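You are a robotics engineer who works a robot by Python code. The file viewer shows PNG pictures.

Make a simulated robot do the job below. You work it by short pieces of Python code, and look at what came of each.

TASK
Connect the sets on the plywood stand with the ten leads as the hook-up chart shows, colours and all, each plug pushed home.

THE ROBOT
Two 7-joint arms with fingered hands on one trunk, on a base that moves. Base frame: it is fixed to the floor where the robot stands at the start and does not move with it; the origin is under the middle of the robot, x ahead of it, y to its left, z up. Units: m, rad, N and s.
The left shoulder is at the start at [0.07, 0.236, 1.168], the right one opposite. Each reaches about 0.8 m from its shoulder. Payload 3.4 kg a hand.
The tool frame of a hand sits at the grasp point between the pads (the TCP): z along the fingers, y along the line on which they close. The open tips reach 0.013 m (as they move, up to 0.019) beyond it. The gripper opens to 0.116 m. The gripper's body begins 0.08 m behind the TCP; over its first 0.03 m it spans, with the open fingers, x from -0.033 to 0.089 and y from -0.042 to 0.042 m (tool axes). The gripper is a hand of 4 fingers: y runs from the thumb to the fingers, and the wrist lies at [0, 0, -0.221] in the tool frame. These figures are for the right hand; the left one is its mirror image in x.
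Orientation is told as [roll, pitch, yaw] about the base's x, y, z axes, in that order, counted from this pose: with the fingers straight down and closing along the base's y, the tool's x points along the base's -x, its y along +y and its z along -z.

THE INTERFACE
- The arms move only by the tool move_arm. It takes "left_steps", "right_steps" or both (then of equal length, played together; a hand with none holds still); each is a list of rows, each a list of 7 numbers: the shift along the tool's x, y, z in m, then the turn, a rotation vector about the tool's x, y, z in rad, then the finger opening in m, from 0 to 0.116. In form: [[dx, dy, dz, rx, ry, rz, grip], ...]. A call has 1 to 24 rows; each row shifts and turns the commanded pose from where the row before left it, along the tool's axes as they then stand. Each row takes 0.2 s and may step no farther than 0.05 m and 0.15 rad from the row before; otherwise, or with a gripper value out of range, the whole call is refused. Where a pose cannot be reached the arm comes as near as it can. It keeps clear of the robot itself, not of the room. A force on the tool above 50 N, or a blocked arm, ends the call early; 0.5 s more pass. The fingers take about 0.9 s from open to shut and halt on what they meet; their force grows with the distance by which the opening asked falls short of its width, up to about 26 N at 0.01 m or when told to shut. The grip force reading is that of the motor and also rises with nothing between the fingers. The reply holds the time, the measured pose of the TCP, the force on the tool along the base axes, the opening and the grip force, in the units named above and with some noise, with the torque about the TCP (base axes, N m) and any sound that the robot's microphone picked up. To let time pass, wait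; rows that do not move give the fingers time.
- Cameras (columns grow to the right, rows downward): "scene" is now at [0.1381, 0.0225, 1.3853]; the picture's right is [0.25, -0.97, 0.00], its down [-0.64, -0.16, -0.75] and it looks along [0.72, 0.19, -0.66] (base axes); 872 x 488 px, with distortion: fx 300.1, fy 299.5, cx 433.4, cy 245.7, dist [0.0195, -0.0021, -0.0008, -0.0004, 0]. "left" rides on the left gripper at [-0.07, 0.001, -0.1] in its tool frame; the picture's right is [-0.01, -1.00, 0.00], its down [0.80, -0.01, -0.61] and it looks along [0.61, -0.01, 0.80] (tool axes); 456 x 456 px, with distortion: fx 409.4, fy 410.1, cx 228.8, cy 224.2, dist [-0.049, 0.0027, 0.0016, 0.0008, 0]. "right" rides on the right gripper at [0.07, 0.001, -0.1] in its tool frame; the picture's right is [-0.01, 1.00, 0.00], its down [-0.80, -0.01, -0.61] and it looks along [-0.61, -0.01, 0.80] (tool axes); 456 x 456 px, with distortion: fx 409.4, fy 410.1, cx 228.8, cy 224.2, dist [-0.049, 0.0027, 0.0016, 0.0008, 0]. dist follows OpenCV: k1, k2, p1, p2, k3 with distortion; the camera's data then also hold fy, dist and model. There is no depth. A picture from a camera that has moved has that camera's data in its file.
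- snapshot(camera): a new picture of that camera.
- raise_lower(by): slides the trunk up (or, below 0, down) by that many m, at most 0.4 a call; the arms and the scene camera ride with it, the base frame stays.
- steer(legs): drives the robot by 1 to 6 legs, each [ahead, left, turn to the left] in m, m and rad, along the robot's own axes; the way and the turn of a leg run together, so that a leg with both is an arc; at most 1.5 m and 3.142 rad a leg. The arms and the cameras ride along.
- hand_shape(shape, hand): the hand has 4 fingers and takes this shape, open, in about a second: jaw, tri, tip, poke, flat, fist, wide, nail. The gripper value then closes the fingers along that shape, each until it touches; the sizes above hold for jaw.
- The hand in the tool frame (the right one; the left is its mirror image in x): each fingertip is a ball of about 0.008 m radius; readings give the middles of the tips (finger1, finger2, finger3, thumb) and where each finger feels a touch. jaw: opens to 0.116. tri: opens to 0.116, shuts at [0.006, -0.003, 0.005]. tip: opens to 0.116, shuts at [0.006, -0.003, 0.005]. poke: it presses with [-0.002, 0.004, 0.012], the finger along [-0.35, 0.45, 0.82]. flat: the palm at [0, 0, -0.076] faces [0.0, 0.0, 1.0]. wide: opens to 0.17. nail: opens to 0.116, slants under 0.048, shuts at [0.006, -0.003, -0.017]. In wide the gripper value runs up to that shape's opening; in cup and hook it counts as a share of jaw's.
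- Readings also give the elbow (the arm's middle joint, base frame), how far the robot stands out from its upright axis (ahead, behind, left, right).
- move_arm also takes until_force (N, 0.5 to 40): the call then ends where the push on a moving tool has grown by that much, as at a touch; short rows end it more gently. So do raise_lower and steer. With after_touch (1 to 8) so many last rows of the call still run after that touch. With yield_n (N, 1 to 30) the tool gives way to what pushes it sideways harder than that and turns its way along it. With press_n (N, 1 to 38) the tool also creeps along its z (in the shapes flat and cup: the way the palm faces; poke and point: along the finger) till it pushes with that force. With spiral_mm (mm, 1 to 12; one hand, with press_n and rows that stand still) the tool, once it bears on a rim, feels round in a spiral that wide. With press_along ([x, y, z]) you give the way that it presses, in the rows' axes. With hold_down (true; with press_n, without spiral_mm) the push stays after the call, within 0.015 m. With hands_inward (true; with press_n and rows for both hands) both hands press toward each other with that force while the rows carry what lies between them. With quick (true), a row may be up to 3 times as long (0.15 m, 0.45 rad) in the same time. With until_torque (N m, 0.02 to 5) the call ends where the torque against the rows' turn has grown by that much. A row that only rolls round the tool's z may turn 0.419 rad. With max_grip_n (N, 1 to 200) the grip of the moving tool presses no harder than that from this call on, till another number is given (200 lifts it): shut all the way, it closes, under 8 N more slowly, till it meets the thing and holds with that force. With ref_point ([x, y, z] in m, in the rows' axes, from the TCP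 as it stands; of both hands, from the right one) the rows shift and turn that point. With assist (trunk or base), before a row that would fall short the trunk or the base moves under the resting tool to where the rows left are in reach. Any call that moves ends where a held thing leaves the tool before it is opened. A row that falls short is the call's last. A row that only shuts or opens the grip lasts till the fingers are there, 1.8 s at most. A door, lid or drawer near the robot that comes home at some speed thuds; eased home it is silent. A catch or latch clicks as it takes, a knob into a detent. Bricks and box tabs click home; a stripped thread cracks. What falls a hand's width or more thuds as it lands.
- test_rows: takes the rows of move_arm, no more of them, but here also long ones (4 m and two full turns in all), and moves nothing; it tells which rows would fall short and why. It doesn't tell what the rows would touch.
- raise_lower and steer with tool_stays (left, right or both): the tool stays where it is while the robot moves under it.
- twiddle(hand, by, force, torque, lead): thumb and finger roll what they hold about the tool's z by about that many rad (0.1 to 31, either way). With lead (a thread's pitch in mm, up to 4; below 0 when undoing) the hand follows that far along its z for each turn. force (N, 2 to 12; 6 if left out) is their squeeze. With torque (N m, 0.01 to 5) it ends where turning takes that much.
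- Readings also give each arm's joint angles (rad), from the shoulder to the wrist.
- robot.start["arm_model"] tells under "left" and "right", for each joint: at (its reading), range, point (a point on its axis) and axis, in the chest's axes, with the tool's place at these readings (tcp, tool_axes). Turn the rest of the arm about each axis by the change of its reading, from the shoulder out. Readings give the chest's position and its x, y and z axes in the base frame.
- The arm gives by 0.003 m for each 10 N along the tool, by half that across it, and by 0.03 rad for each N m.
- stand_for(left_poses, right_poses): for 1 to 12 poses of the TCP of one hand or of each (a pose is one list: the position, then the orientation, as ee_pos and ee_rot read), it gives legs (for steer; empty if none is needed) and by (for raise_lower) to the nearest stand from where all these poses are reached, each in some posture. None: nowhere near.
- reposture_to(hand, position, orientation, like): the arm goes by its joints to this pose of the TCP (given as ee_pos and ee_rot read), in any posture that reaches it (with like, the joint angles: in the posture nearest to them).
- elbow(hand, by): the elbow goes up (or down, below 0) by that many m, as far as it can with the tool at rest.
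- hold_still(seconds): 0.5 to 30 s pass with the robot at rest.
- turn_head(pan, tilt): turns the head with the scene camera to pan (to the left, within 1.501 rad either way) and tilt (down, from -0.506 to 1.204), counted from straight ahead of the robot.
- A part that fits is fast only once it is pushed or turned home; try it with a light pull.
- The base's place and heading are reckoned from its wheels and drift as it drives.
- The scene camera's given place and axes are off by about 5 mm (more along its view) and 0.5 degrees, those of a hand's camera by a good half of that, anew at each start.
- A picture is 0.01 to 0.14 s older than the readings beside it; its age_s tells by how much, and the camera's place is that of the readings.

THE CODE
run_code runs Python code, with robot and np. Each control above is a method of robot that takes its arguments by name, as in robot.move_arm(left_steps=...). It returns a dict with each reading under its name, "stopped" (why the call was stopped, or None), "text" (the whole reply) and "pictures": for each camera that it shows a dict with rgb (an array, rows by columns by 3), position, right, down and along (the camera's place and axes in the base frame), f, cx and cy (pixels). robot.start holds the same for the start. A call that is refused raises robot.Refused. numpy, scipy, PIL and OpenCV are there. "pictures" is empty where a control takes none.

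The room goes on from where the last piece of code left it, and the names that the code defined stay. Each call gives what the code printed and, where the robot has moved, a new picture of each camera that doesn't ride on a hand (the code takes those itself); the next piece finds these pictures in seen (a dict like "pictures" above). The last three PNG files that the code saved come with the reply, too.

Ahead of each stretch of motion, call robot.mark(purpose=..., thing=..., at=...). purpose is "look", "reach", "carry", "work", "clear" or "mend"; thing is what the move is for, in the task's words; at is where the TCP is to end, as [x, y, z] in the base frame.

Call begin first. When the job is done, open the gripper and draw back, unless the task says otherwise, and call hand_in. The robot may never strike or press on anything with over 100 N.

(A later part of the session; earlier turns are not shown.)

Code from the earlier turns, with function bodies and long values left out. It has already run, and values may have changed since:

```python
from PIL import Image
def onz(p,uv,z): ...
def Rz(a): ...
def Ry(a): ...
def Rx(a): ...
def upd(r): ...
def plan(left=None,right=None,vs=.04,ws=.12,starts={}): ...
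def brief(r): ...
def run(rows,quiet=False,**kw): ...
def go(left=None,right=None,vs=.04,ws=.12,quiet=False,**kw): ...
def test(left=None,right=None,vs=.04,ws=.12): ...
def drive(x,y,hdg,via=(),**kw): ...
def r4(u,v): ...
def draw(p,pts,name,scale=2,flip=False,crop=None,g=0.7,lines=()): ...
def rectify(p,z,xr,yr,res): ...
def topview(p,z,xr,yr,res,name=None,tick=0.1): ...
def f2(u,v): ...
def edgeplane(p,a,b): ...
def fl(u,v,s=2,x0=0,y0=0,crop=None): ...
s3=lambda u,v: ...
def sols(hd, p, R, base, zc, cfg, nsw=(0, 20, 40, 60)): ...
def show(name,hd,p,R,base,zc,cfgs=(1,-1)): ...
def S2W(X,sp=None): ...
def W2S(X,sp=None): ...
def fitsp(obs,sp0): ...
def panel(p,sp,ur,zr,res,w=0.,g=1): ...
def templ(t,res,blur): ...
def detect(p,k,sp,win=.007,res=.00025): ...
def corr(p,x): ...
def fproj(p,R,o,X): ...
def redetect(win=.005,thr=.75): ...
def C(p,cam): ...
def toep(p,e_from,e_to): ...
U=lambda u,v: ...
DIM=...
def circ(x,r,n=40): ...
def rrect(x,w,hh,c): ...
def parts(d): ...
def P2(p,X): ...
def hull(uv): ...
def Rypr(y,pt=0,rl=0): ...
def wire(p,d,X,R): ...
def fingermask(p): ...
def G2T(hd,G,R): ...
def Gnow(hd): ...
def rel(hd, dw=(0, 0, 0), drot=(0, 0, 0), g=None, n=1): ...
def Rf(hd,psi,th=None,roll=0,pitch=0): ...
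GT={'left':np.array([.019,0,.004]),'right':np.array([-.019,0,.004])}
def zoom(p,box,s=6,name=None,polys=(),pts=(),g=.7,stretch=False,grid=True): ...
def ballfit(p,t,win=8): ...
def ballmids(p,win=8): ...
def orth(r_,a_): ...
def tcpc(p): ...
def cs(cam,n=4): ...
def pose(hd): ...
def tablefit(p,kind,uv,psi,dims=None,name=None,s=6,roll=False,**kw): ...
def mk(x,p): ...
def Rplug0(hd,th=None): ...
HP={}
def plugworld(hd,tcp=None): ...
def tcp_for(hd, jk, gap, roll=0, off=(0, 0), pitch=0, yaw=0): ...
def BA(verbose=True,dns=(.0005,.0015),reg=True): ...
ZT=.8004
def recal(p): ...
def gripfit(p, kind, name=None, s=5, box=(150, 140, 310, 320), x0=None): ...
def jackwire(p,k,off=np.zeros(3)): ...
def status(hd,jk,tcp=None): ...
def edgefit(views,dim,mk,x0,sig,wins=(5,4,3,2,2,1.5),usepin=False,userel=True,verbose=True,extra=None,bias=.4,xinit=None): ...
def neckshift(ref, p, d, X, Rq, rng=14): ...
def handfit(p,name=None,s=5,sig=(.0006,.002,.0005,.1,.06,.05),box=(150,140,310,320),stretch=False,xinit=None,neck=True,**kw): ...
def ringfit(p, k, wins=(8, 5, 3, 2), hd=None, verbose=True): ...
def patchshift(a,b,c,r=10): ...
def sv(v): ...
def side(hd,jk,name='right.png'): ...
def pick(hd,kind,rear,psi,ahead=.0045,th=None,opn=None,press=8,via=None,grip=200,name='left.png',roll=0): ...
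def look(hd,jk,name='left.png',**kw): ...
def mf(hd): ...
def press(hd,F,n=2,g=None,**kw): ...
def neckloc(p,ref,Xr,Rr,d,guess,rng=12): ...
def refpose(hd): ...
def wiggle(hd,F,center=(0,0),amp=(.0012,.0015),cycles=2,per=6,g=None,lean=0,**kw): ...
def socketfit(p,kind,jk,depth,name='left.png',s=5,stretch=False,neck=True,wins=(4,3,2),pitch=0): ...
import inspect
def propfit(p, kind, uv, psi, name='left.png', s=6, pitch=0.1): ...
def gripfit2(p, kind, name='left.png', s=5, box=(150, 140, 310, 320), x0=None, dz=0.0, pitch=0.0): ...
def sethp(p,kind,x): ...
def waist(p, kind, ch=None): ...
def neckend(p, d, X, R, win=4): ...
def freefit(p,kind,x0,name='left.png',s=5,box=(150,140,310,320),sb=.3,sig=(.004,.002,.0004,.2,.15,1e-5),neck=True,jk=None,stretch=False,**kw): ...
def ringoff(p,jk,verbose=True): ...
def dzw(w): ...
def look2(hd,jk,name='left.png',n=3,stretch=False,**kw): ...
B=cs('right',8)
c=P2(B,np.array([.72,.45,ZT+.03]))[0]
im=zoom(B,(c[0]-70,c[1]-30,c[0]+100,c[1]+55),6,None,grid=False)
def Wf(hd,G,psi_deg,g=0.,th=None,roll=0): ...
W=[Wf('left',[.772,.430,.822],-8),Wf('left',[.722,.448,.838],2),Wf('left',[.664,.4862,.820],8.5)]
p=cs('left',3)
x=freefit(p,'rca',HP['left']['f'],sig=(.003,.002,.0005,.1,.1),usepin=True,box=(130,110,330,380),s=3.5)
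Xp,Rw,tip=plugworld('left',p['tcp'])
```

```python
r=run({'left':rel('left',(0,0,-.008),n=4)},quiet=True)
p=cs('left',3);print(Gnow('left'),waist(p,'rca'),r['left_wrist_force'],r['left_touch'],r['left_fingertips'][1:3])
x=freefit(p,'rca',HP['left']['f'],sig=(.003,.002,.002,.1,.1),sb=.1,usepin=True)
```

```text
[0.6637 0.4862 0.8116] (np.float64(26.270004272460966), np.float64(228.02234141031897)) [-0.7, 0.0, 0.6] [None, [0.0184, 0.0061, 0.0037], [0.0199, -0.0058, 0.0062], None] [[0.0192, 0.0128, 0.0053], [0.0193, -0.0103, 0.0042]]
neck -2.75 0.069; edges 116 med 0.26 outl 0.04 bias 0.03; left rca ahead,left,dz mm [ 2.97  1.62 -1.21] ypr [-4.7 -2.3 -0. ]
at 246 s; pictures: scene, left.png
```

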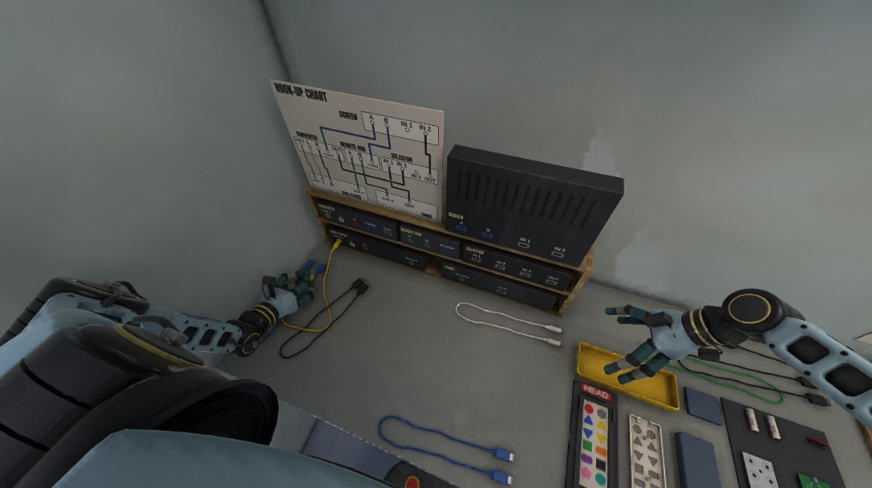

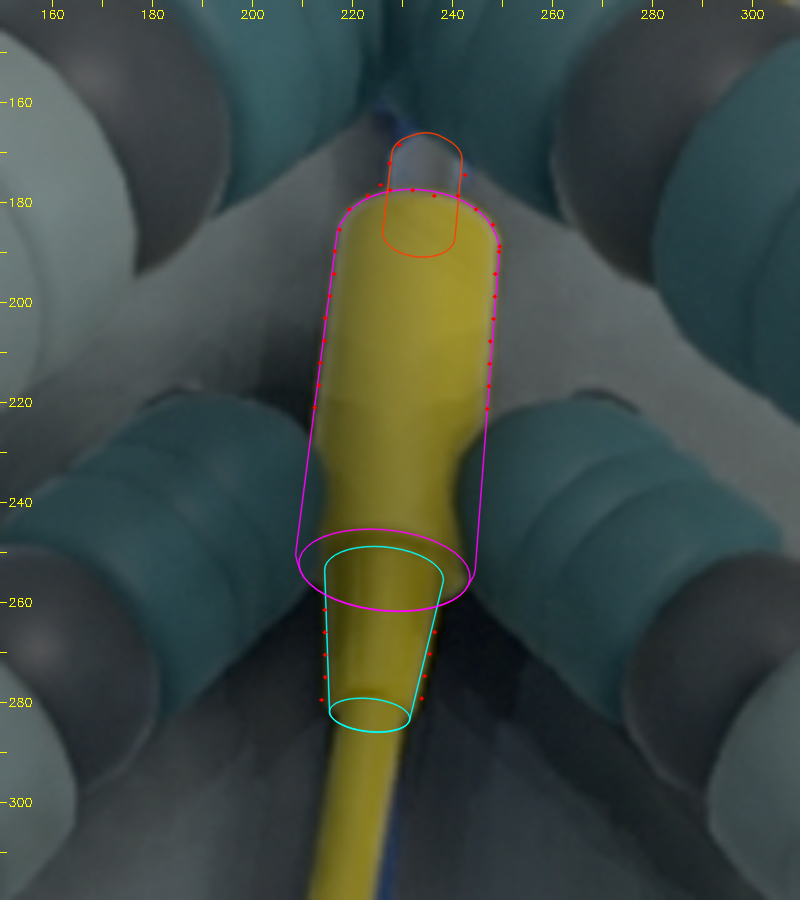

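```python
r=run({'left':rel('left',(0.0005,0,-.002),n=2)+[[0,0,0,0,0,0,0.]]},max_grip_n=2,quiet=True)
p=cs('left',3);print(Gnow('left'),waist(p,'rca'),r['left_wrist_force'],r['left_gripper_force'],r['left_touch'],r['left_fingertips'][1:3])
x=freefit(p,'rca',HP['left']['f'],sig=(.003,.002,.002,.1,.1),sb=.1,usepin=True);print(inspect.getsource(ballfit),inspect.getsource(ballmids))
```

```text
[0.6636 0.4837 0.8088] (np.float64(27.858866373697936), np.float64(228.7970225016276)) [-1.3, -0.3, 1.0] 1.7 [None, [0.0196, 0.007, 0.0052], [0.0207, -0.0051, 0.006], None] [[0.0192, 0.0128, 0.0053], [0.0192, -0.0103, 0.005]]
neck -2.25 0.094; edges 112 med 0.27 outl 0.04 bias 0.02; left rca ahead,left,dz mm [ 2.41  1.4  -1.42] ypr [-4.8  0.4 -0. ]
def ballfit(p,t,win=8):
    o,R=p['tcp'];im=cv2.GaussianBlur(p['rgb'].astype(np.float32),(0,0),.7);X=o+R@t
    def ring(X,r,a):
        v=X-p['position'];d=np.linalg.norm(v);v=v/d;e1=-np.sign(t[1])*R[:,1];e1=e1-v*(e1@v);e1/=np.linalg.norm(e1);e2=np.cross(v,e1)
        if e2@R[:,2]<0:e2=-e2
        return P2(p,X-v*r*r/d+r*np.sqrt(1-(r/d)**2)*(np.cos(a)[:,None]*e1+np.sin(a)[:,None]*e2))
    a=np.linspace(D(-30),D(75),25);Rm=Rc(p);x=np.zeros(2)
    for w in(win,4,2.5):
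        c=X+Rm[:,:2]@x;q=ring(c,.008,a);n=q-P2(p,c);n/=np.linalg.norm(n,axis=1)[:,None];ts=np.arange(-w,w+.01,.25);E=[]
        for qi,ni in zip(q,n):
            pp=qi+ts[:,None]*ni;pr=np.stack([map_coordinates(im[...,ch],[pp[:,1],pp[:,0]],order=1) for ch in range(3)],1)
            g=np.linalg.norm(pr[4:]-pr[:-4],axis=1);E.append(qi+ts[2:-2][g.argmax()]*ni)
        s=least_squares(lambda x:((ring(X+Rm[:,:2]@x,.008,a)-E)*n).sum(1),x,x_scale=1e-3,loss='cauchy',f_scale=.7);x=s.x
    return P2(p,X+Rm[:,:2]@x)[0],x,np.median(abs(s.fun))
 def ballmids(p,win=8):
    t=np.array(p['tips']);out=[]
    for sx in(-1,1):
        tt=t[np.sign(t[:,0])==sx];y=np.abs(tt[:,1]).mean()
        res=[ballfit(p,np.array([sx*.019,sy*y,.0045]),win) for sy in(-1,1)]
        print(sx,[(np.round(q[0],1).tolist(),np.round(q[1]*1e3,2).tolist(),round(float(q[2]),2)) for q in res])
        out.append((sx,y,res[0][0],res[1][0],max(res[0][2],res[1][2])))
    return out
at 248 s; pictures: scene, left.png
```

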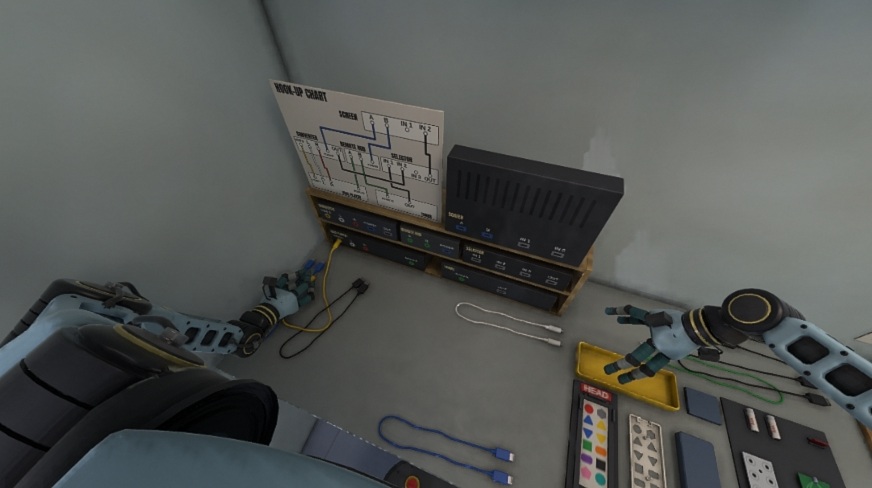

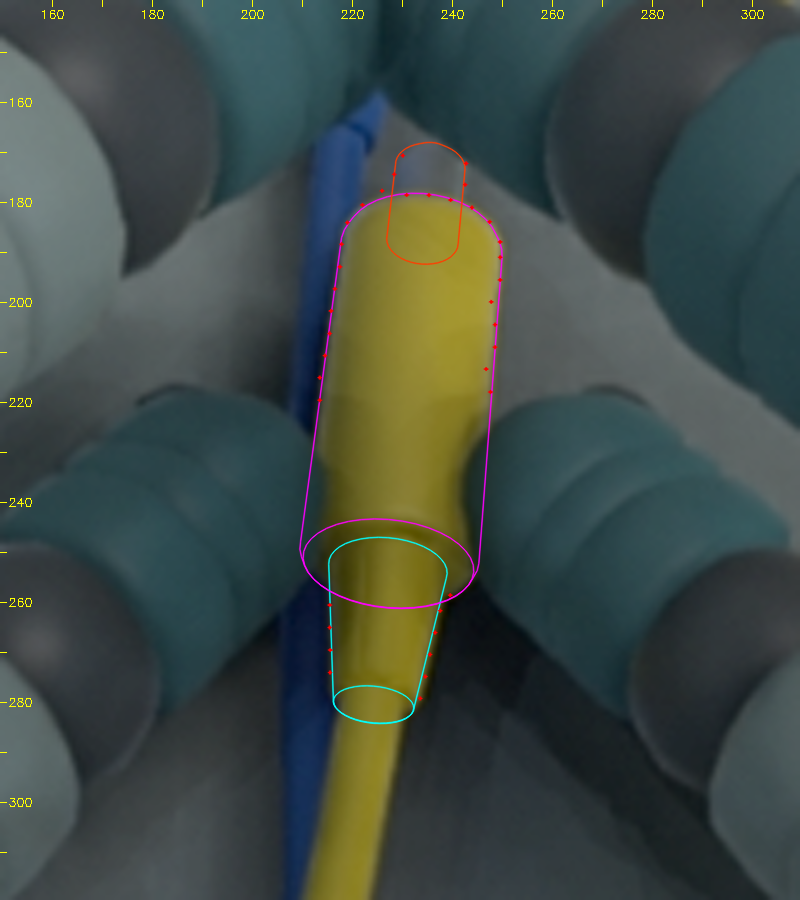

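```python
sethp(p,'rca',x)
W=[Wf('left',[.668,.482,.826],8),Wf('left',[.690,.44,.845],2),Wf('left',[.700,.392,.840],-7,roll=-6)]
robot.mark(purpose='carry',thing='yellow lead, second plug (seating it in the fingers)',at=W[-1][0].tolist())
r=run({'left':[[0,0,0,0,0,0,0.]]},max_grip_n=5,quiet=True)
r=go(left=W,vs=.02,ws=.08)
p=cs('left',4);print(Gnow('left'),waist(p,'rca'))
x=freefit(p,'rca',HP['left']['f'],sig=(.003,.002,.0005,.1,.1),usepin=True,box=(110,110,370,380),s=3.5,stretch=True);sethp(p,'rca',x)
```

```text
t=251.7 stopped=None
 l p=[0.704, 0.3955, 0.861] e=[-0.321, -1.244, 0.186] F=[0.4, -0.1, -0.5] gap=0.0000 gf=5.1 elb=[0.37, 0.4158, 1.2055] q=[0.21, 1.27, -1.34, 1.33, -1.78, -0.83, -1.46]
 r p=[0.7892, -0.2629, 0.9214] e=[0.003, -0.524, 1.657] F=[-0.1, -0.1, -0.4] gap=0.1159 gf=0.0 elb=[0.5351, -0.4852, 1.219] q=[1.1, 0.8, -1.48, 1.27, 1.87, -1.08, -2.95]
  >> left_touch: [-, [0.0193, 0.0074, 0.0052], [0.0196, -0.0047, 0.0059], -] | left joints allow a turn about the tool's z of: [1.571, -4.363]
[0.7033 0.3925 0.8413] (np.float64(25.324422200520843), np.float64(228.70502726236975))
neck -1.375 -0.047; edges 114 med 0.24 outl 0.07 bias -0.28; left rca ahead,left,dz mm [ 1.89  1.43 -1.57] ypr [-4.   2.5 -0. ]
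at 253 s; pictures: scene, left.png
```

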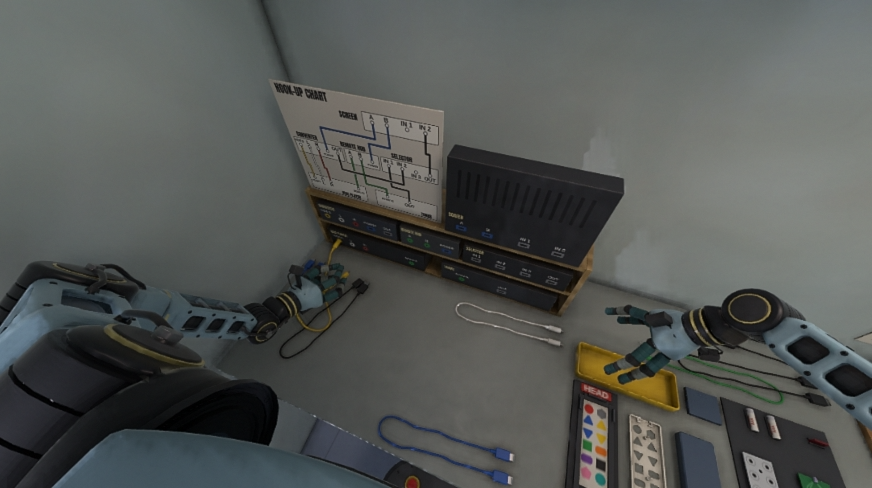

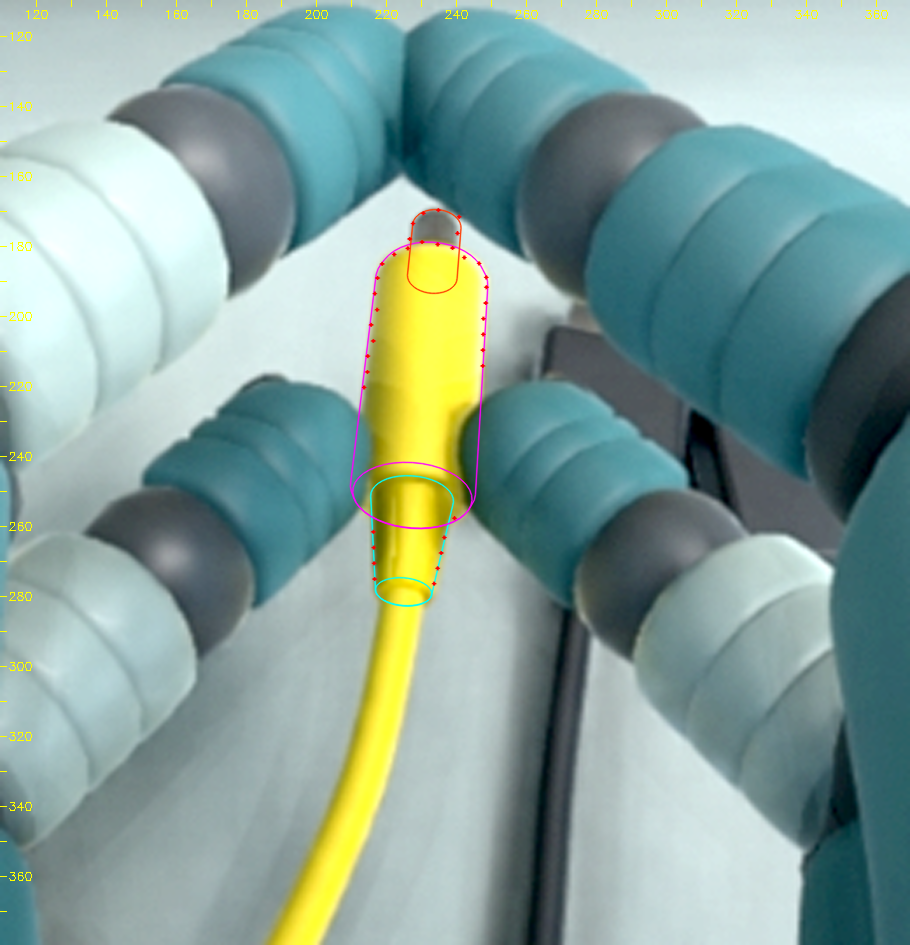

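```python
for uv in [(267,203),(264.8,217),(275,203.5),(307,228),(306,243)]: print(uv,onz(p,uv,ZT+.0104))
for uv in [(273.5,290),(270,320),(267,350),(265,378)]: print(uv,onz(p,uv,ZT+.003))
ps=cs('scene',12);X0=np.array([.7125,.3680,ZT+.0052]);
def showflat(pp,X0,ps_,kind,name,s=12,hw=25):
    c=P2(pp,X0)[0];return zoom(pp,(c[0]-hw,c[1]-hw,c[0]+hw,c[1]+hw*.6),s,name,wire(pp,DIM[kind],X0,Rz(ps_)),stretch=True)
showflat(ps,X0,np.radians(-12),'hdmi','scene.png',14);showflat(p,X0,np.radians(-12),'hdmi','left.png',5,90);
```

```text
(267, 203) [0.7433 0.3677 0.8108]
(264.8, 217) [0.7355 0.3701 0.8108]
(275, 203.5) [0.7429 0.364  0.8108]
(307, 228) [0.7287 0.3518 0.8108]
(306, 243) [0.721  0.3541 0.8108]
(273.5, 290) [0.7031 0.3704 0.8034]
(270, 320) [0.6902 0.3742 0.8034]
(267, 350) [0.6782 0.3775 0.8034]
(265, 378) [0.6679 0.38   0.8034]
at 256 s; pictures: scene.png, left.png
```

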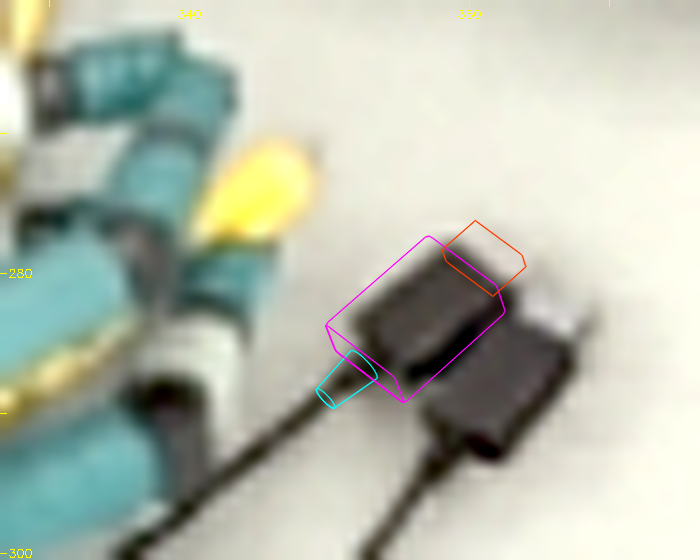

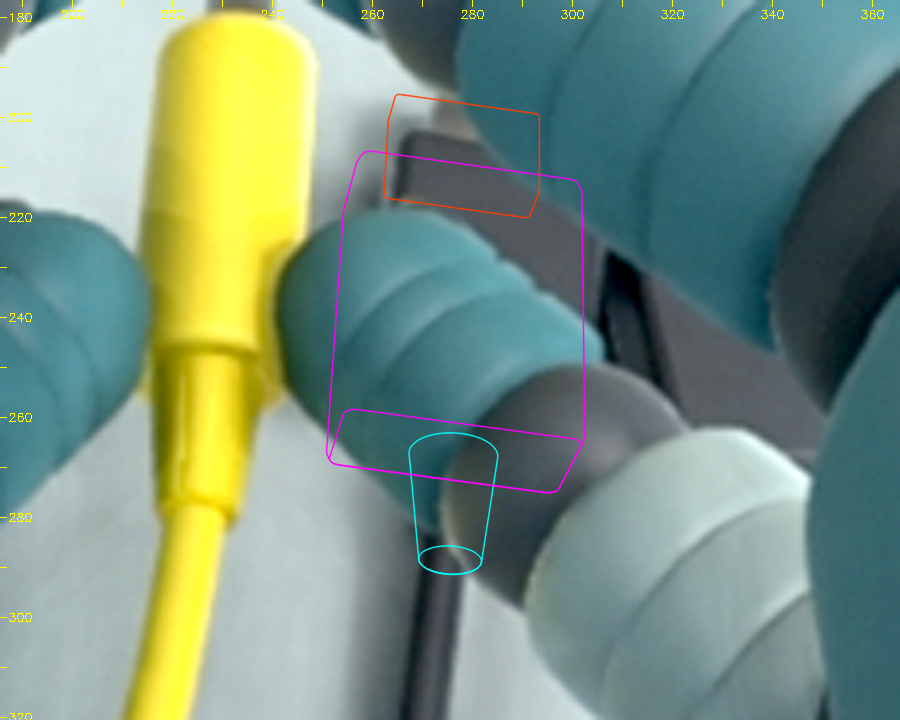

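```python
def plugpose(hd,P,psi,roll=0,pitch=0):
    H=HP[hd];Rw=Rz(psi)@Ry(pitch)@Rx(roll);R=Rw@H['R'].T;return np.array(P)-R@(H['t']+H['R'][:,0]*H['f'][0]),R
def pinchpt(hd,tcp=None):
    X,Rw,_=plugworld(hd,tcp);return X+Rw[:,0]*HP[hd]['f'][0]
PA=np.array([.7291,.3691,ZT+.0165]);psa=np.radians(-16);ro=np.radians(-11)
a=plugpose('left',PA+[-.004,.003,.012],psa,ro);b=plugpose('left',PA+[0,0,.003],psa,ro)
r=go(left=[(*a,0.),(*b,0.)],vs=.01,ws=.06,quiet=True)
p=cs('left',4);x=freefit(p,'rca',HP['left']['f'],sig=(.003,.002,.0005,.1,.1),usepin=True,box=(150,150,330,340),s=5,stretch=True);sethp(p,'rca',x)
print(waist(p,'rca'),'pinch-aim',np.round((pinchpt('left',p['tcp'])-PA)*1e3,1),r['left_wrist_force'])
showflat(p,np.array([.714,.3667,ZT+.0052]),psa,'hdmi','left.png',5,90);
B=cs('right',8);c=P2(B,PA)[0]
im=zoom(B,(c[0]-30,c[1]-18,c[0]+40,c[1]+22),13,None,grid=False,stretch=True);Image.fromarray(np.ascontiguousarray(im[::-1,::-1])).save('right.png')
```

```text
neck -1.875 -0.102; edges 110 med 0.23 outl 0.11 bias -0.35; left rca ahead,left,dz mm [ 2.11  1.17 -1.7 ] ypr [-3.2  1.9  0. ]
(np.float64(25.010589599609375), np.float64(228.86736551920572)) pinch-aim [-1.   1.3  3.2] [-0.6, -0.2, 0.4]
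at 264 s; pictures: scene, left.png, right.png
```

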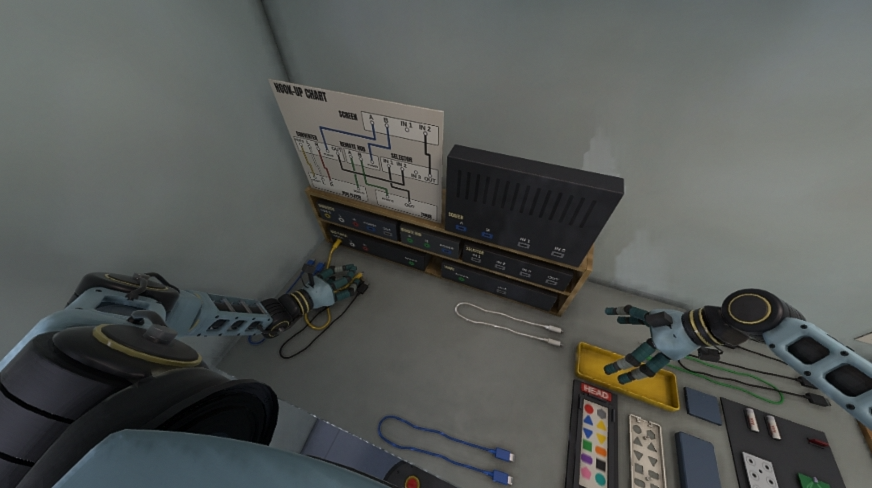

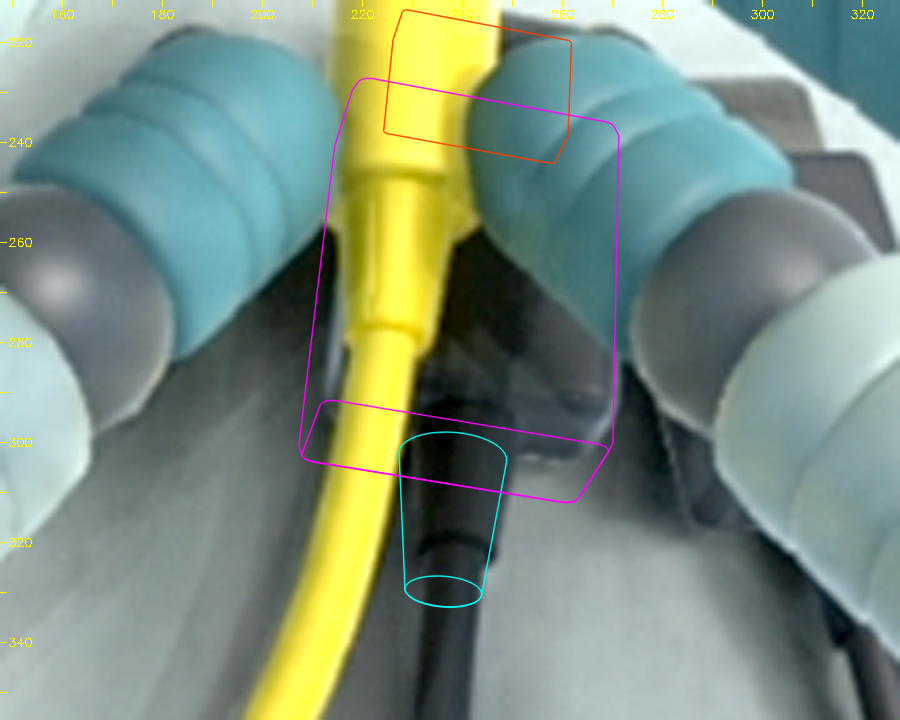

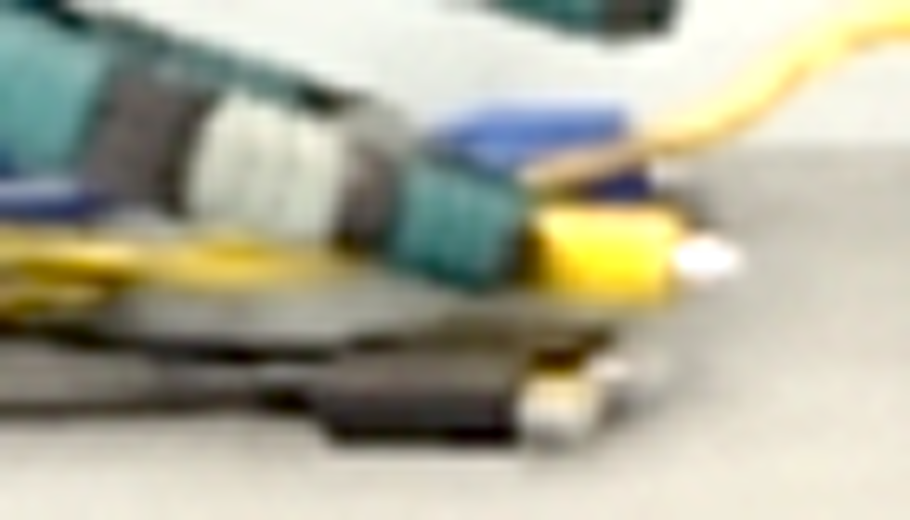

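```python
Rp_=Rz(psa)
r=run({'left':rel('left',Rp_@[.001,-.002,-.003],n=2)},quiet=True);print(np.round((pinchpt('left')-PA)*1e3,1),r['left_wrist_force'])
r=run({'left':rel('left',Rp_@[.0012,0,-.0045],n=4)},max_grip_n=2,until_force=3,quiet=True)
p=cs('left',3);x=freefit(p,'rca',HP['left']['f'],sig=(.003,.002,.002,.1,.1),sb=.1,usepin=True,box=(150,150,330,340),s=5,stretch=True);sethp(p,'rca',x)
print(waist(p,'rca'),'pinch-aim',np.round((pinchpt('left',p['tcp'])-PA)*1e3,1),r['left_wrist_force'],r['left_touch'],r['left_fingertips'][1:3],r['t'])
```

```text
[-0.6 -0.9 -0.7] [-0.3, 0.5, 0.2]
t=268.4 stopped=stopped in row 3 (left hand): the force on the tool changed by as much as was asked; the commanded pose now lies on the row's line, as far along as the tool got
 l p=[0.7289, 0.3739, 0.8373] e=[-0.624, -1.226, 0.389] F=[-1.2, 0.3, 0.4] gap=0.0000 gf=2.7 elb=[0.3885, 0.396, 1.1713] q=[0.3, 1.1, -1.39, 1.09, -2.01, -0.86, -1.2]
 r p=[0.7892, -0.2629, 0.9212] e=[0.003, -0.524, 1.657] F=[-0.7, 0.6, -0.5] gap=0.1159 gf=0.1 elb=[0.5351, -0.4852, 1.219] q=[1.1, 0.8, -1.48, 1.27, 1.87, -1.08, -2.95]
  >> left_touch: [-, [0.0194, 0.0072, 0.005], [0.019, -0.005, 0.0059], -] | left joints allow a turn about the tool's z of: [1.92, -4.189] | stopped in row 3 (left hand): the force on the tool changed by as much as was asked; the commanded pose now lies on the row's line, as far along as the tool got
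neck -1.875 -0.112; edges 115 med 0.45 outl 0.17 bias -0.01; left rca ahead,left,dz mm [ 1.89  1.36 -1.62] ypr [-3.4  3.2  0. ]
(np.float64(27.545028686523438), np.float64(228.78654225667316)) pinch-aim [ 0.1 -1.9 -0.3] [-1.2, 0.3, 0.4] [None, [0.0194, 0.0072, 0.005], [0.019, -0.005, 0.0059], None] [[0.0192, 0.0128, 0.0053], [0.019, -0.0106, 0.0054]] 268.4
at 269 s; pictures: scene, left.png
```

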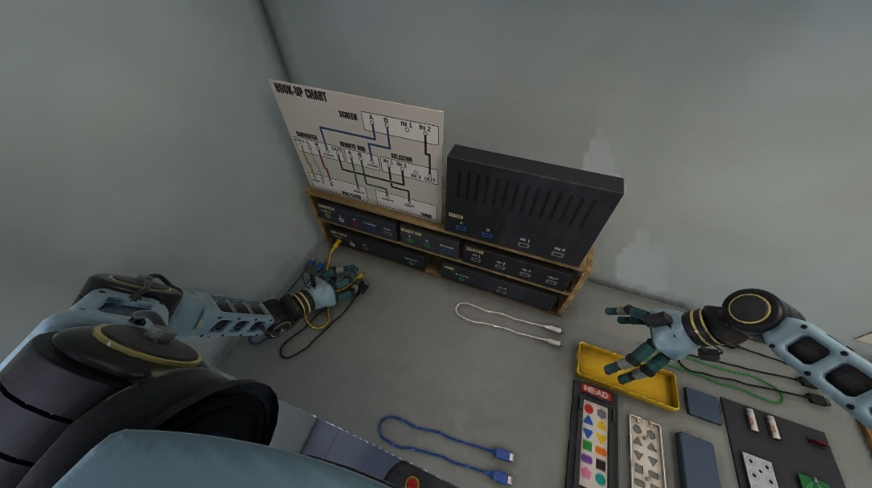

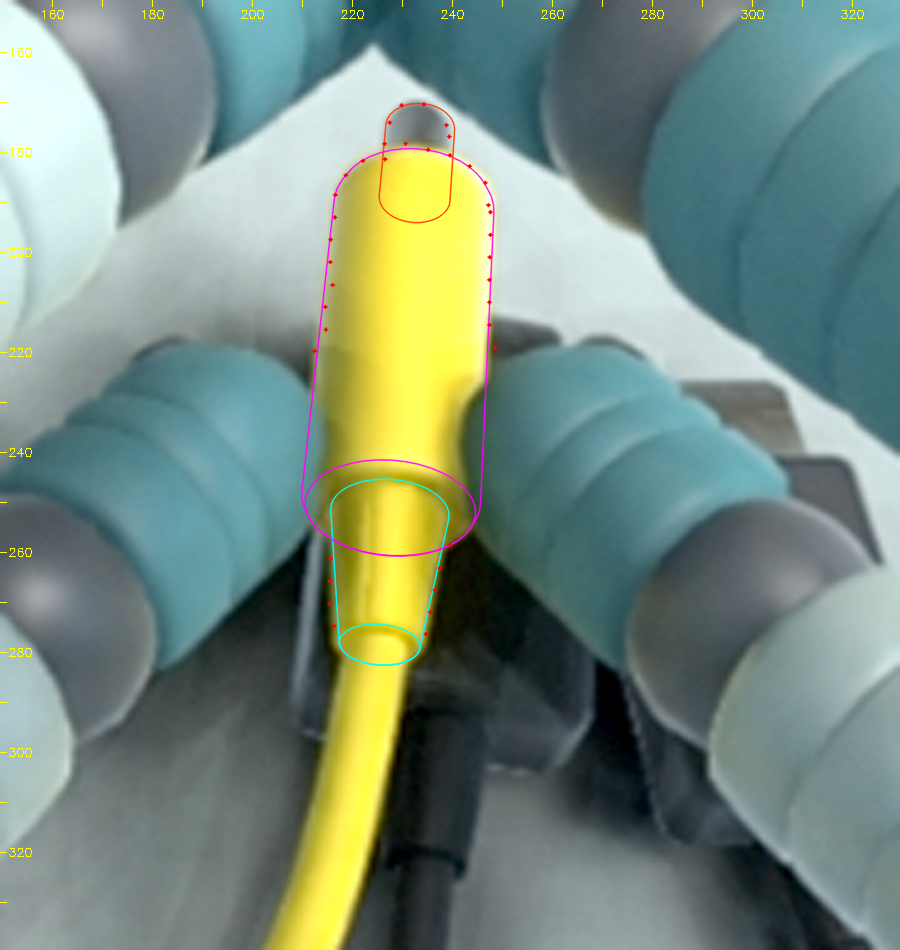

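```python
dn=(pose('left')[1].T@[0,0,-1.]).tolist()
r=run({'left':[[0,0,0,0,0,0,0.]]*3},press_n=4,press_along=dn)
p=cs('left',3);x=freefit(p,'rca',HP['left']['f'],sig=(.003,.002,.002,.1,.1),sb=.1,usepin=True,box=(150,150,330,340),s=5);sethp(p,'rca',x)
print(waist(p,'rca'),'pinch-aim',np.round((pinchpt('left',p['tcp'])-PA)*1e3,1),Gnow('left'),r['left_wrist_torque'],r['left_fingertips'][1:3],r['t'])
B=cs('right',8);c=P2(B,PA)[0]
im=zoom(B,(c[0]-30,c[1]-18,c[0]+90,c[1]+22),10,None,grid=False);Image.fromarray(np.ascontiguousarray(im[::-1,::-1])).save('right.png')
```

```text
t=271.9 stopped=None
 l p=[0.729, 0.3729, 0.8366] e=[-0.624, -1.23, 0.393] F=[0.8, 0.5, 3.8] gap=0.0000 gf=1.9 elb=[0.3894, 0.3928, 1.1707] q=[0.3, 1.09, -1.39, 1.09, -2.01, -0.86, -1.19]
 r p=[0.7886, -0.2634, 0.9204] e=[0.003, -0.524, 1.657] F=[-0.7, 0.6, -0.5] gap=0.1159 gf=0.0 elb=[0.5351, -0.4852, 1.219] q=[1.1, 0.8, -1.48, 1.27, 1.87, -1.08, -2.95]
  >> left_mean force: [0.49, 0.19, 2.36] | left_touch: [-, [0.019, 0.0072, 0.0046], [0.0199, -0.0055, 0.0063], -] | right_mean force: [0.03, 0.01, -0.1] | left joints allow a turn about the tool's z of: [1.92, -4.189]
neck -3.0 -0.095; edges 112 med 0.32 outl 0.21 bias -0.01; left rca ahead,left,dz mm [ 1.2   1.31 -1.58] ypr [-3.2  2.8  0. ]
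(np.float64(29.059829711914034), np.float64(228.91826629638672)) pinch-aim [-1.1 -0.3 -0.8] [0.7279 0.3679 0.818 ] [-0.04, -0.01, -0.02] [[0.0192, 0.0128, 0.0053], [0.019, -0.0106, 0.0054]] 271.9
at 276 s; pictures: scene, left.png, right.png
```

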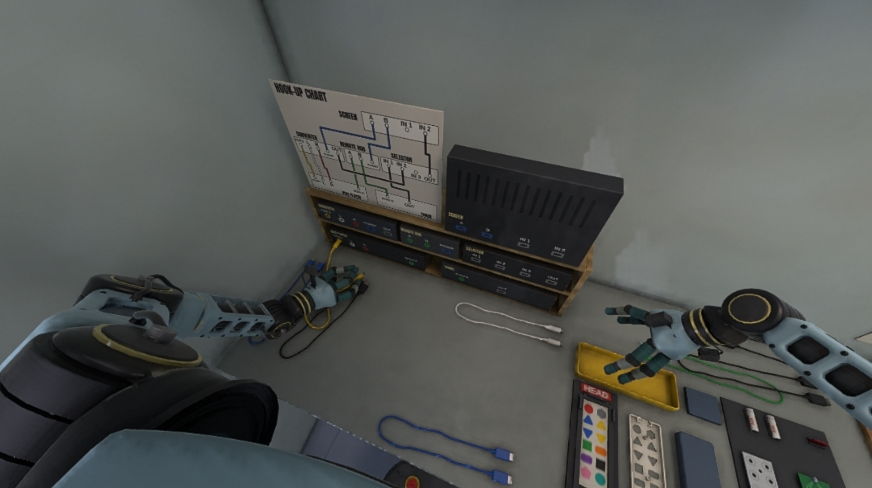

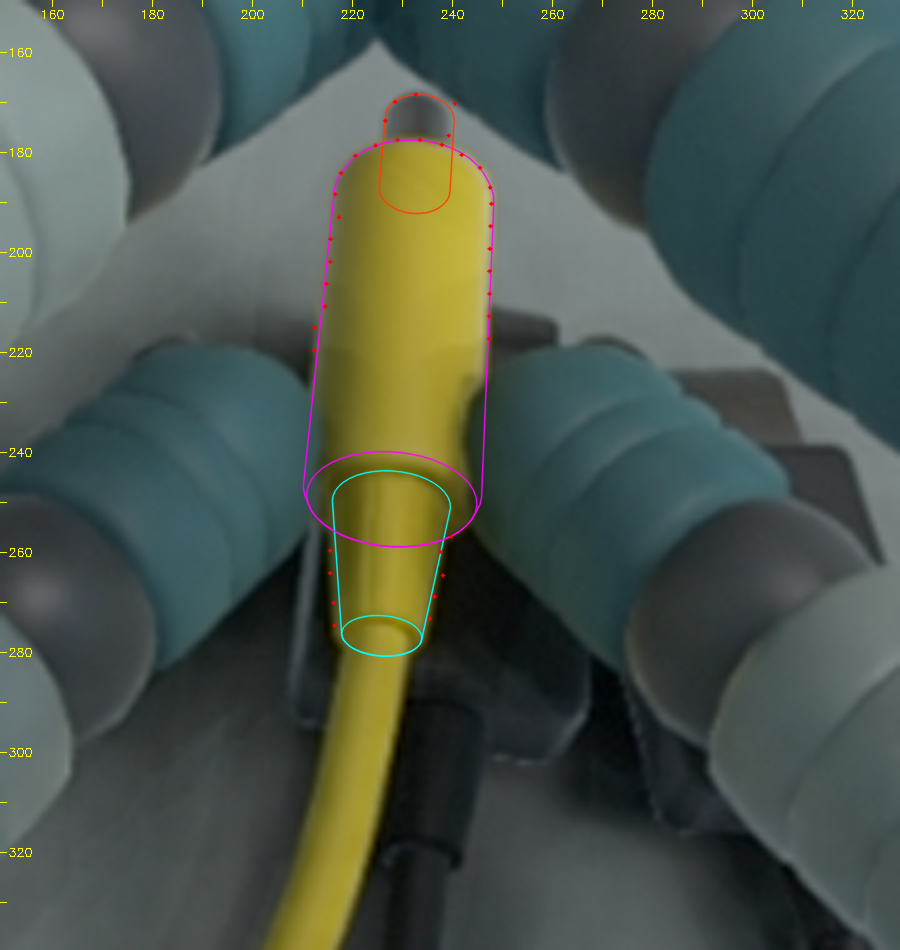

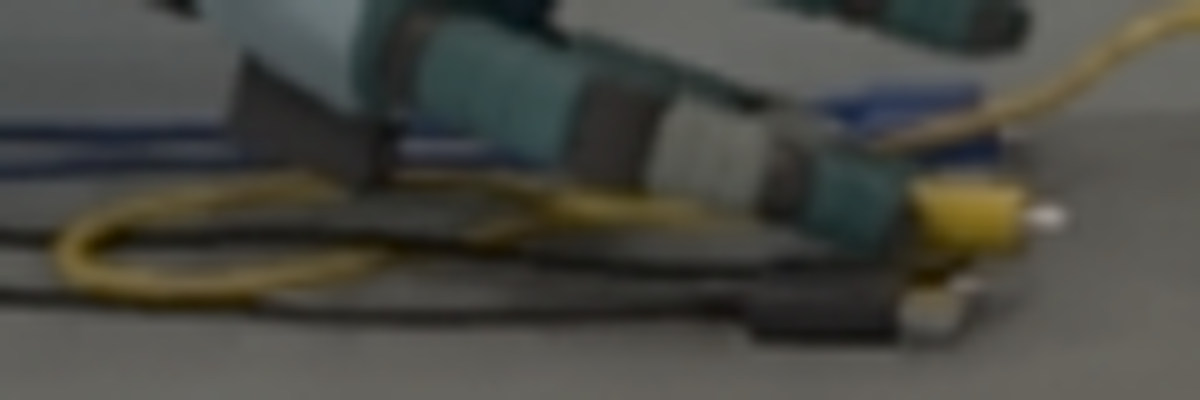

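```python
r=run({'left':[[0,0,0,0,0,0,0.]]*2},max_grip_n=10,quiet=True)
x=[.003,.0008,-.0005,np.radians(-3),0,0];sethp(p,'rca',x)
pt,Rt=tcp_for('left','cvV',.008,roll=np.radians(3))
robot.mark(purpose='carry',thing='yellow lead, second plug to converter VIDEO',at=pt.tolist())
a=plugpose('left',PA+[-.002,.004,.025],np.radians(-12),np.radians(-8));b=plugpose('left',[.735,.45,.905],np.radians(2),0)
r=go(left=[(*a,0.),(*b,0.),(pt+sv([-.02,0,-.003]),Rt,0.),(pt,Rt,0.)],vs=.025,ws=.08)
p=cs('left',3);print(waist(p,'rca'),r['left_fingertips'][1:3]);x=freefit(p,'rca',HP['left']['f'],sig=(.003,.002,.002,.1,.1),sb=.1,usepin=True,jk='cvV')
```

```text
t=281.2 stopped=None
 l p=[0.7765, 0.4953, 0.9548] e=[0.173, -1.254, -0.037] F=[-0.1, -0.8, -0.4] gap=0.0000 gf=9.6 elb=[0.371, 0.431, 1.2535] q=[0.29, 1.43, -1.14, 1.44, -1.38, -0.56, -1.79]
 r p=[0.7886, -0.2629, 0.9206] e=[0.003, -0.524, 1.657] F=[0.3, 0.0, 0.7] gap=0.1159 gf=0.1 elb=[0.5351, -0.4852, 1.219] q=[1.1, 0.81, -1.48, 1.28, 1.87, -1.08, -2.95]
  >> left_touch: [-, [0.0194, 0.0068, 0.0054], [0.0188, -0.0054, 0.005], -] | left joints allow a turn about the tool's z of: [1.222, -4.712]
(np.float64(24.318206787109375), np.float64(228.92047119140622)) [[0.0193, 0.0123, 0.0048], [0.0187, -0.0104, 0.0043]]
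neck -3.5 0.081; edges 107 med 0.21 outl 0.04 bias 0.05; left rca ahead,left,dz mm [3.28 1.29 0.46] ypr [-2.   2.6  0. ]
at 282 s; pictures: scene, left.png
```

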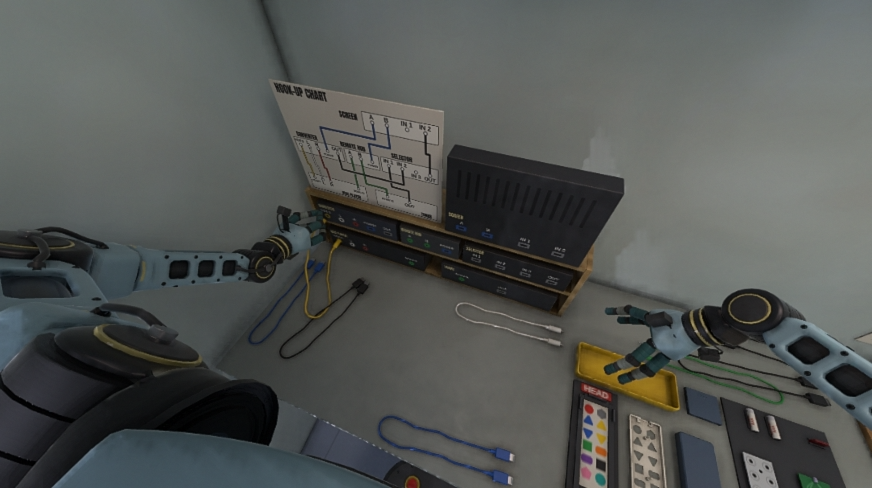

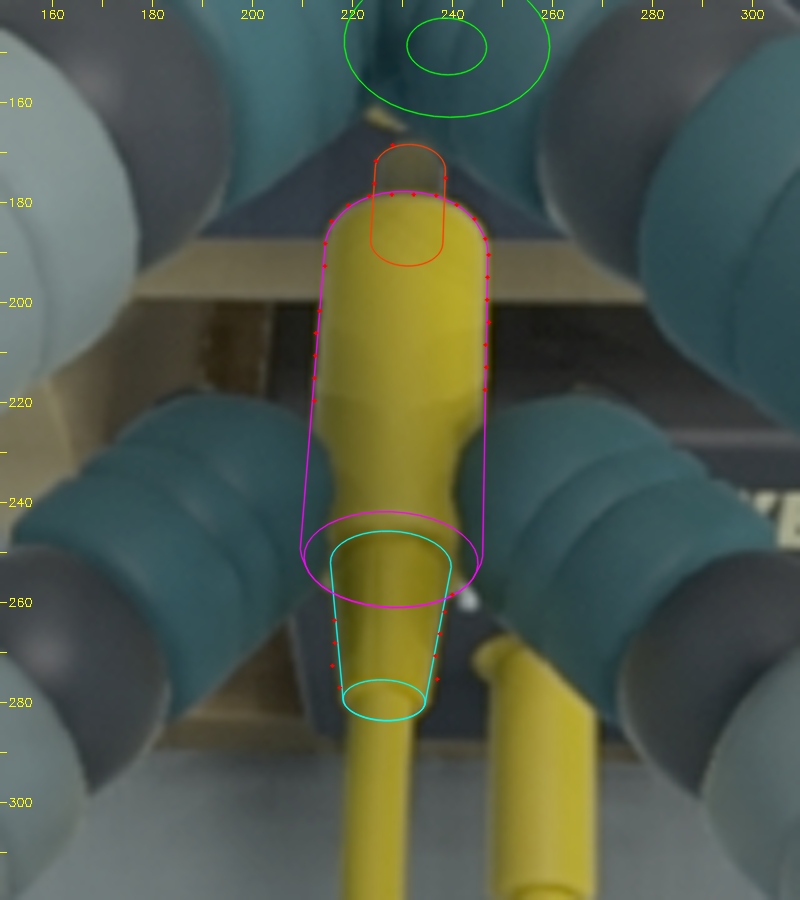

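```python
r=robot.snapshot(camera='left');print([k for k in r.keys()]);print(r['text'][:1500])
```

```text
['stopped', 'text', 'taken', 'pictures']
taken
at 284 s; pictures: none, as the robot has not moved
```

```python
def sideview(hd,X,name='right.png',s=16,bx=(-18,-16,30,16),polys=None):
    B=cs('right' if hd=='left' else 'left',10);c=P2(B,X)[0];box=(c[0]+bx[0],c[1]+bx[1],c[0]+bx[2],c[1]+bx[3])
    o,R=pose(hd);pl=wire(B,DIM[HP[hd]['kind']],*plugworld(hd,(o,R))[:2])[:3] if hd in HP else []
    for sy in(-1,1):
        C_=o+R@(GT[hd]+[0,sy*.0112,.001]);cc=P2(B,C_)[0];rr=.008*B['f']/((C_-B['position'])@B['along']);a=np.linspace(0,2*np.pi,40);pl.append((cc+rr*np.c_[np.cos(a),np.sin(a)],(0,255,0) if sy<0 else (0,120,0)))
    im=np.hstack([zoom(B,box,s,None,pl,grid=False,stretch=True),zoom(B,box,s,None,grid=False,stretch=True)]);Image.fromarray(np.ascontiguousarray(im[::-1,::-1])).save(name);return B
sethp(p,'rca',[.003,.0013,0,np.radians(-2),np.radians(2.6),0])
B=sideview('left',Gnow('left')+[.015,0,0])
```

```text
at 288 s; pictures: right.png
```

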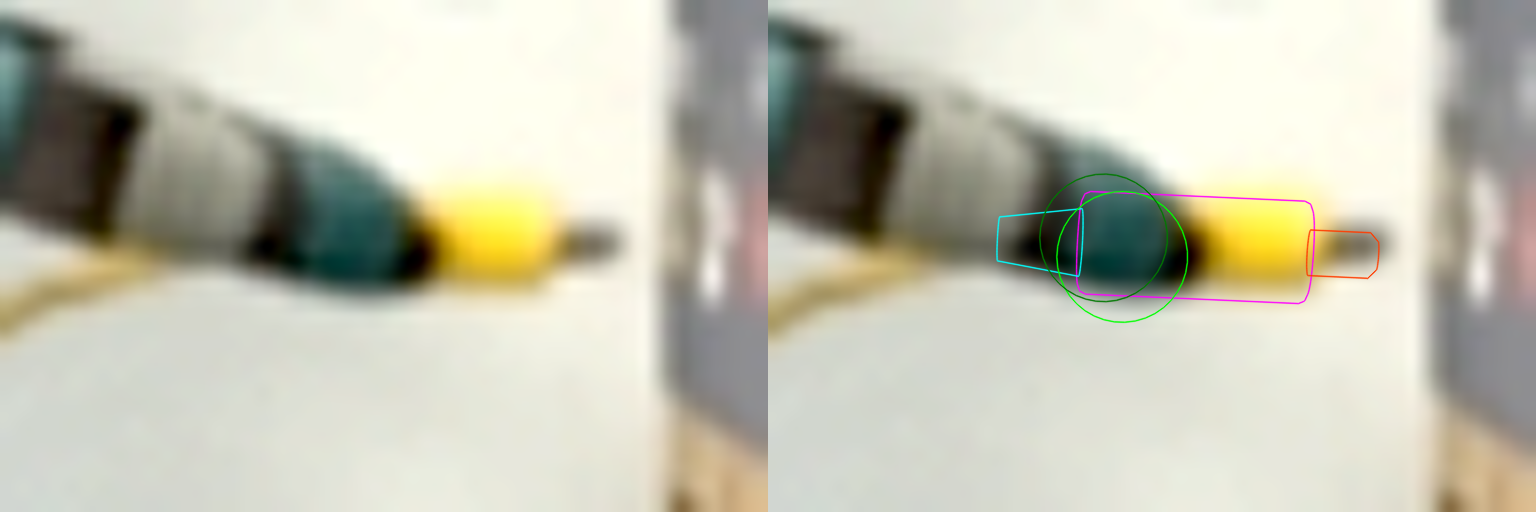

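```python
p=cs('left',2);print(waist(p,'rca'))
f=[.003,.0013,-.0013,np.radians(-2),np.radians(1.5),0]
x=freefit(p,'rca',f,sig=(.003,.002,.0002,.1,.1),usepin=True,name=None);sethp(p,'rca',x);status('left','cvV')
robot.mark(purpose='work',thing='yellow lead, second plug into converter VIDEO',at=tcp_for('left','cvV',-.0085)[0].tolist())
pt,Rt=tcp_for('left','cvV',.0015,off=(0,-.0004),roll=np.radians(2))
r=go(left=[(pt,Rt,0.)],vs=.004,ws=.03,quiet=True);print(r['left_touch'],r['left_fingertips'][1:3])
dzw=lambda w: float(np.interp(w,[12,16.8,19.1,21.2,24.3,27.5,33],[-.005,-.0038,-.003,-.0024,-.0013,0,.003]))
p,e,dd=look2('left','cvV',n=2);print(r['t'],r['left_wrist_force'])
```

```text
(np.float64(24.340998331705748), np.float64(228.92946116129556))
neck -3.625 0.087; edges 109 med 0.22 outl 0.07 bias 0.23; left rca ahead,left,dz mm [ 2.2   1.32 -1.29] ypr [-2.   1.6 -0. ]
tip-jack mm (in,left,up) [-7.16  2.73 -5.34] ypr [0.9 1.9 3.2]
[None, [0.0197, 0.0069, 0.0049], [0.0185, -0.0052, 0.0049], None] [[0.0193, 0.0123, 0.0048], [0.0187, -0.0104, 0.0043]]
waist 24.4; neck -2.125 0.042; edges 95 med 0.20 outl 0.07 bias 0.06; left rca ahead,left,dz mm [ 2.79  1.35 -1.25] ypr [-2.  -0.5 -0. ]
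tip-jack mm (in,left,up) [-1.19 -2.67  1.64] ypr [-0.1 -2.4  1.8]
ring shift px [1.88 0.95] n 25 med 0.03
  by ring [-0.87 -1.93  1.82]  if touching: up=0.92
292.7 [0.0, -0.5, -0.1]
at 293 s; pictures: scene, left.png
```

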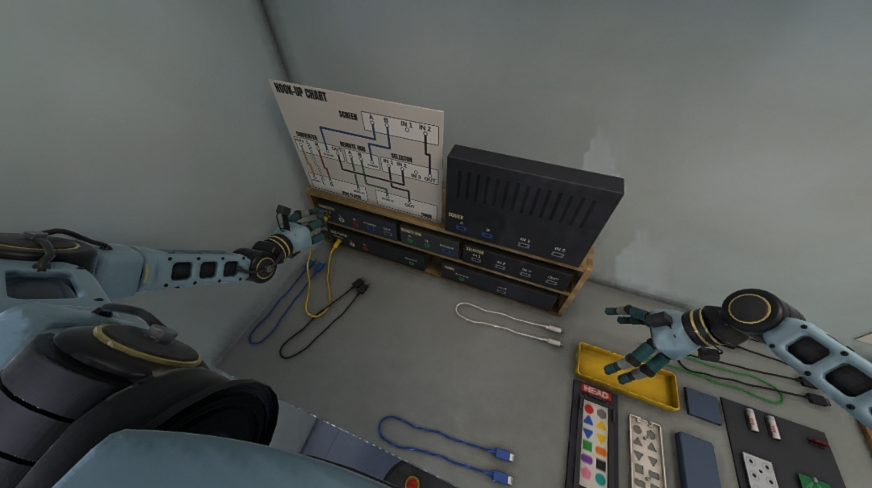

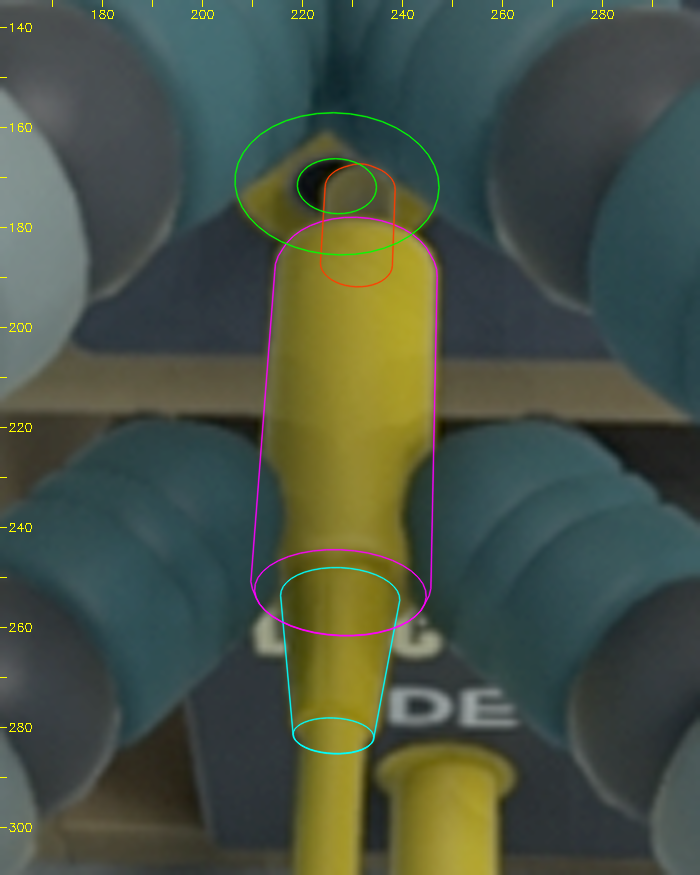

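```python
r=run({'left':rel('left',sv([0,.0019,-.0009]),n=2)},quiet=True)
HP['left']['f']=np.array([.0026,.0013,-.0008,np.radians(-2),np.radians(2),0]);sethp(p,'rca',HP['left']['f'])
def look3(hd,jk,name='left.png',n=2,stretch=False):
    # plug taken as fixed in the hand; only the ring is found anew
    p=cs(hd,n);H=HP[hd]
    if H['kind']=='rca': print('waist %.1f'%waist(p,'rca')[0],end='; ')
    e=status(hd,jk,p['tcp']);dd,Jm=ringoff(p,jk);e=e-dd
    print('  by ring',np.round(e*1e3,2),' if touching: up=%.2f'%(1e3*e[2]+(Jm[1,0]*e[0]*1e3)/Jm[1,2]))
    zoom(p,(160,135,300,310),5,name,wire(p,DIM[H['kind']],*plugworld(hd,p['tcp'])[:2])+jackwire(p,jk,dd),stretch=stretch)
    return p,e,dd
p,e,dd=look3('left','cvV');side('left','cvV')
```

```text
waist 24.4; tip-jack mm (in,left,up) [-1.58 -0.95  0.76] ypr [0.  0.2 1.8]
ring shift px [ 1.13 -0.28] n 23 med 0.22
  by ring [-1.7  -0.51  0.72]  if touching: up=-1.04
at 298 s; pictures: scene, left.png, right.png
```

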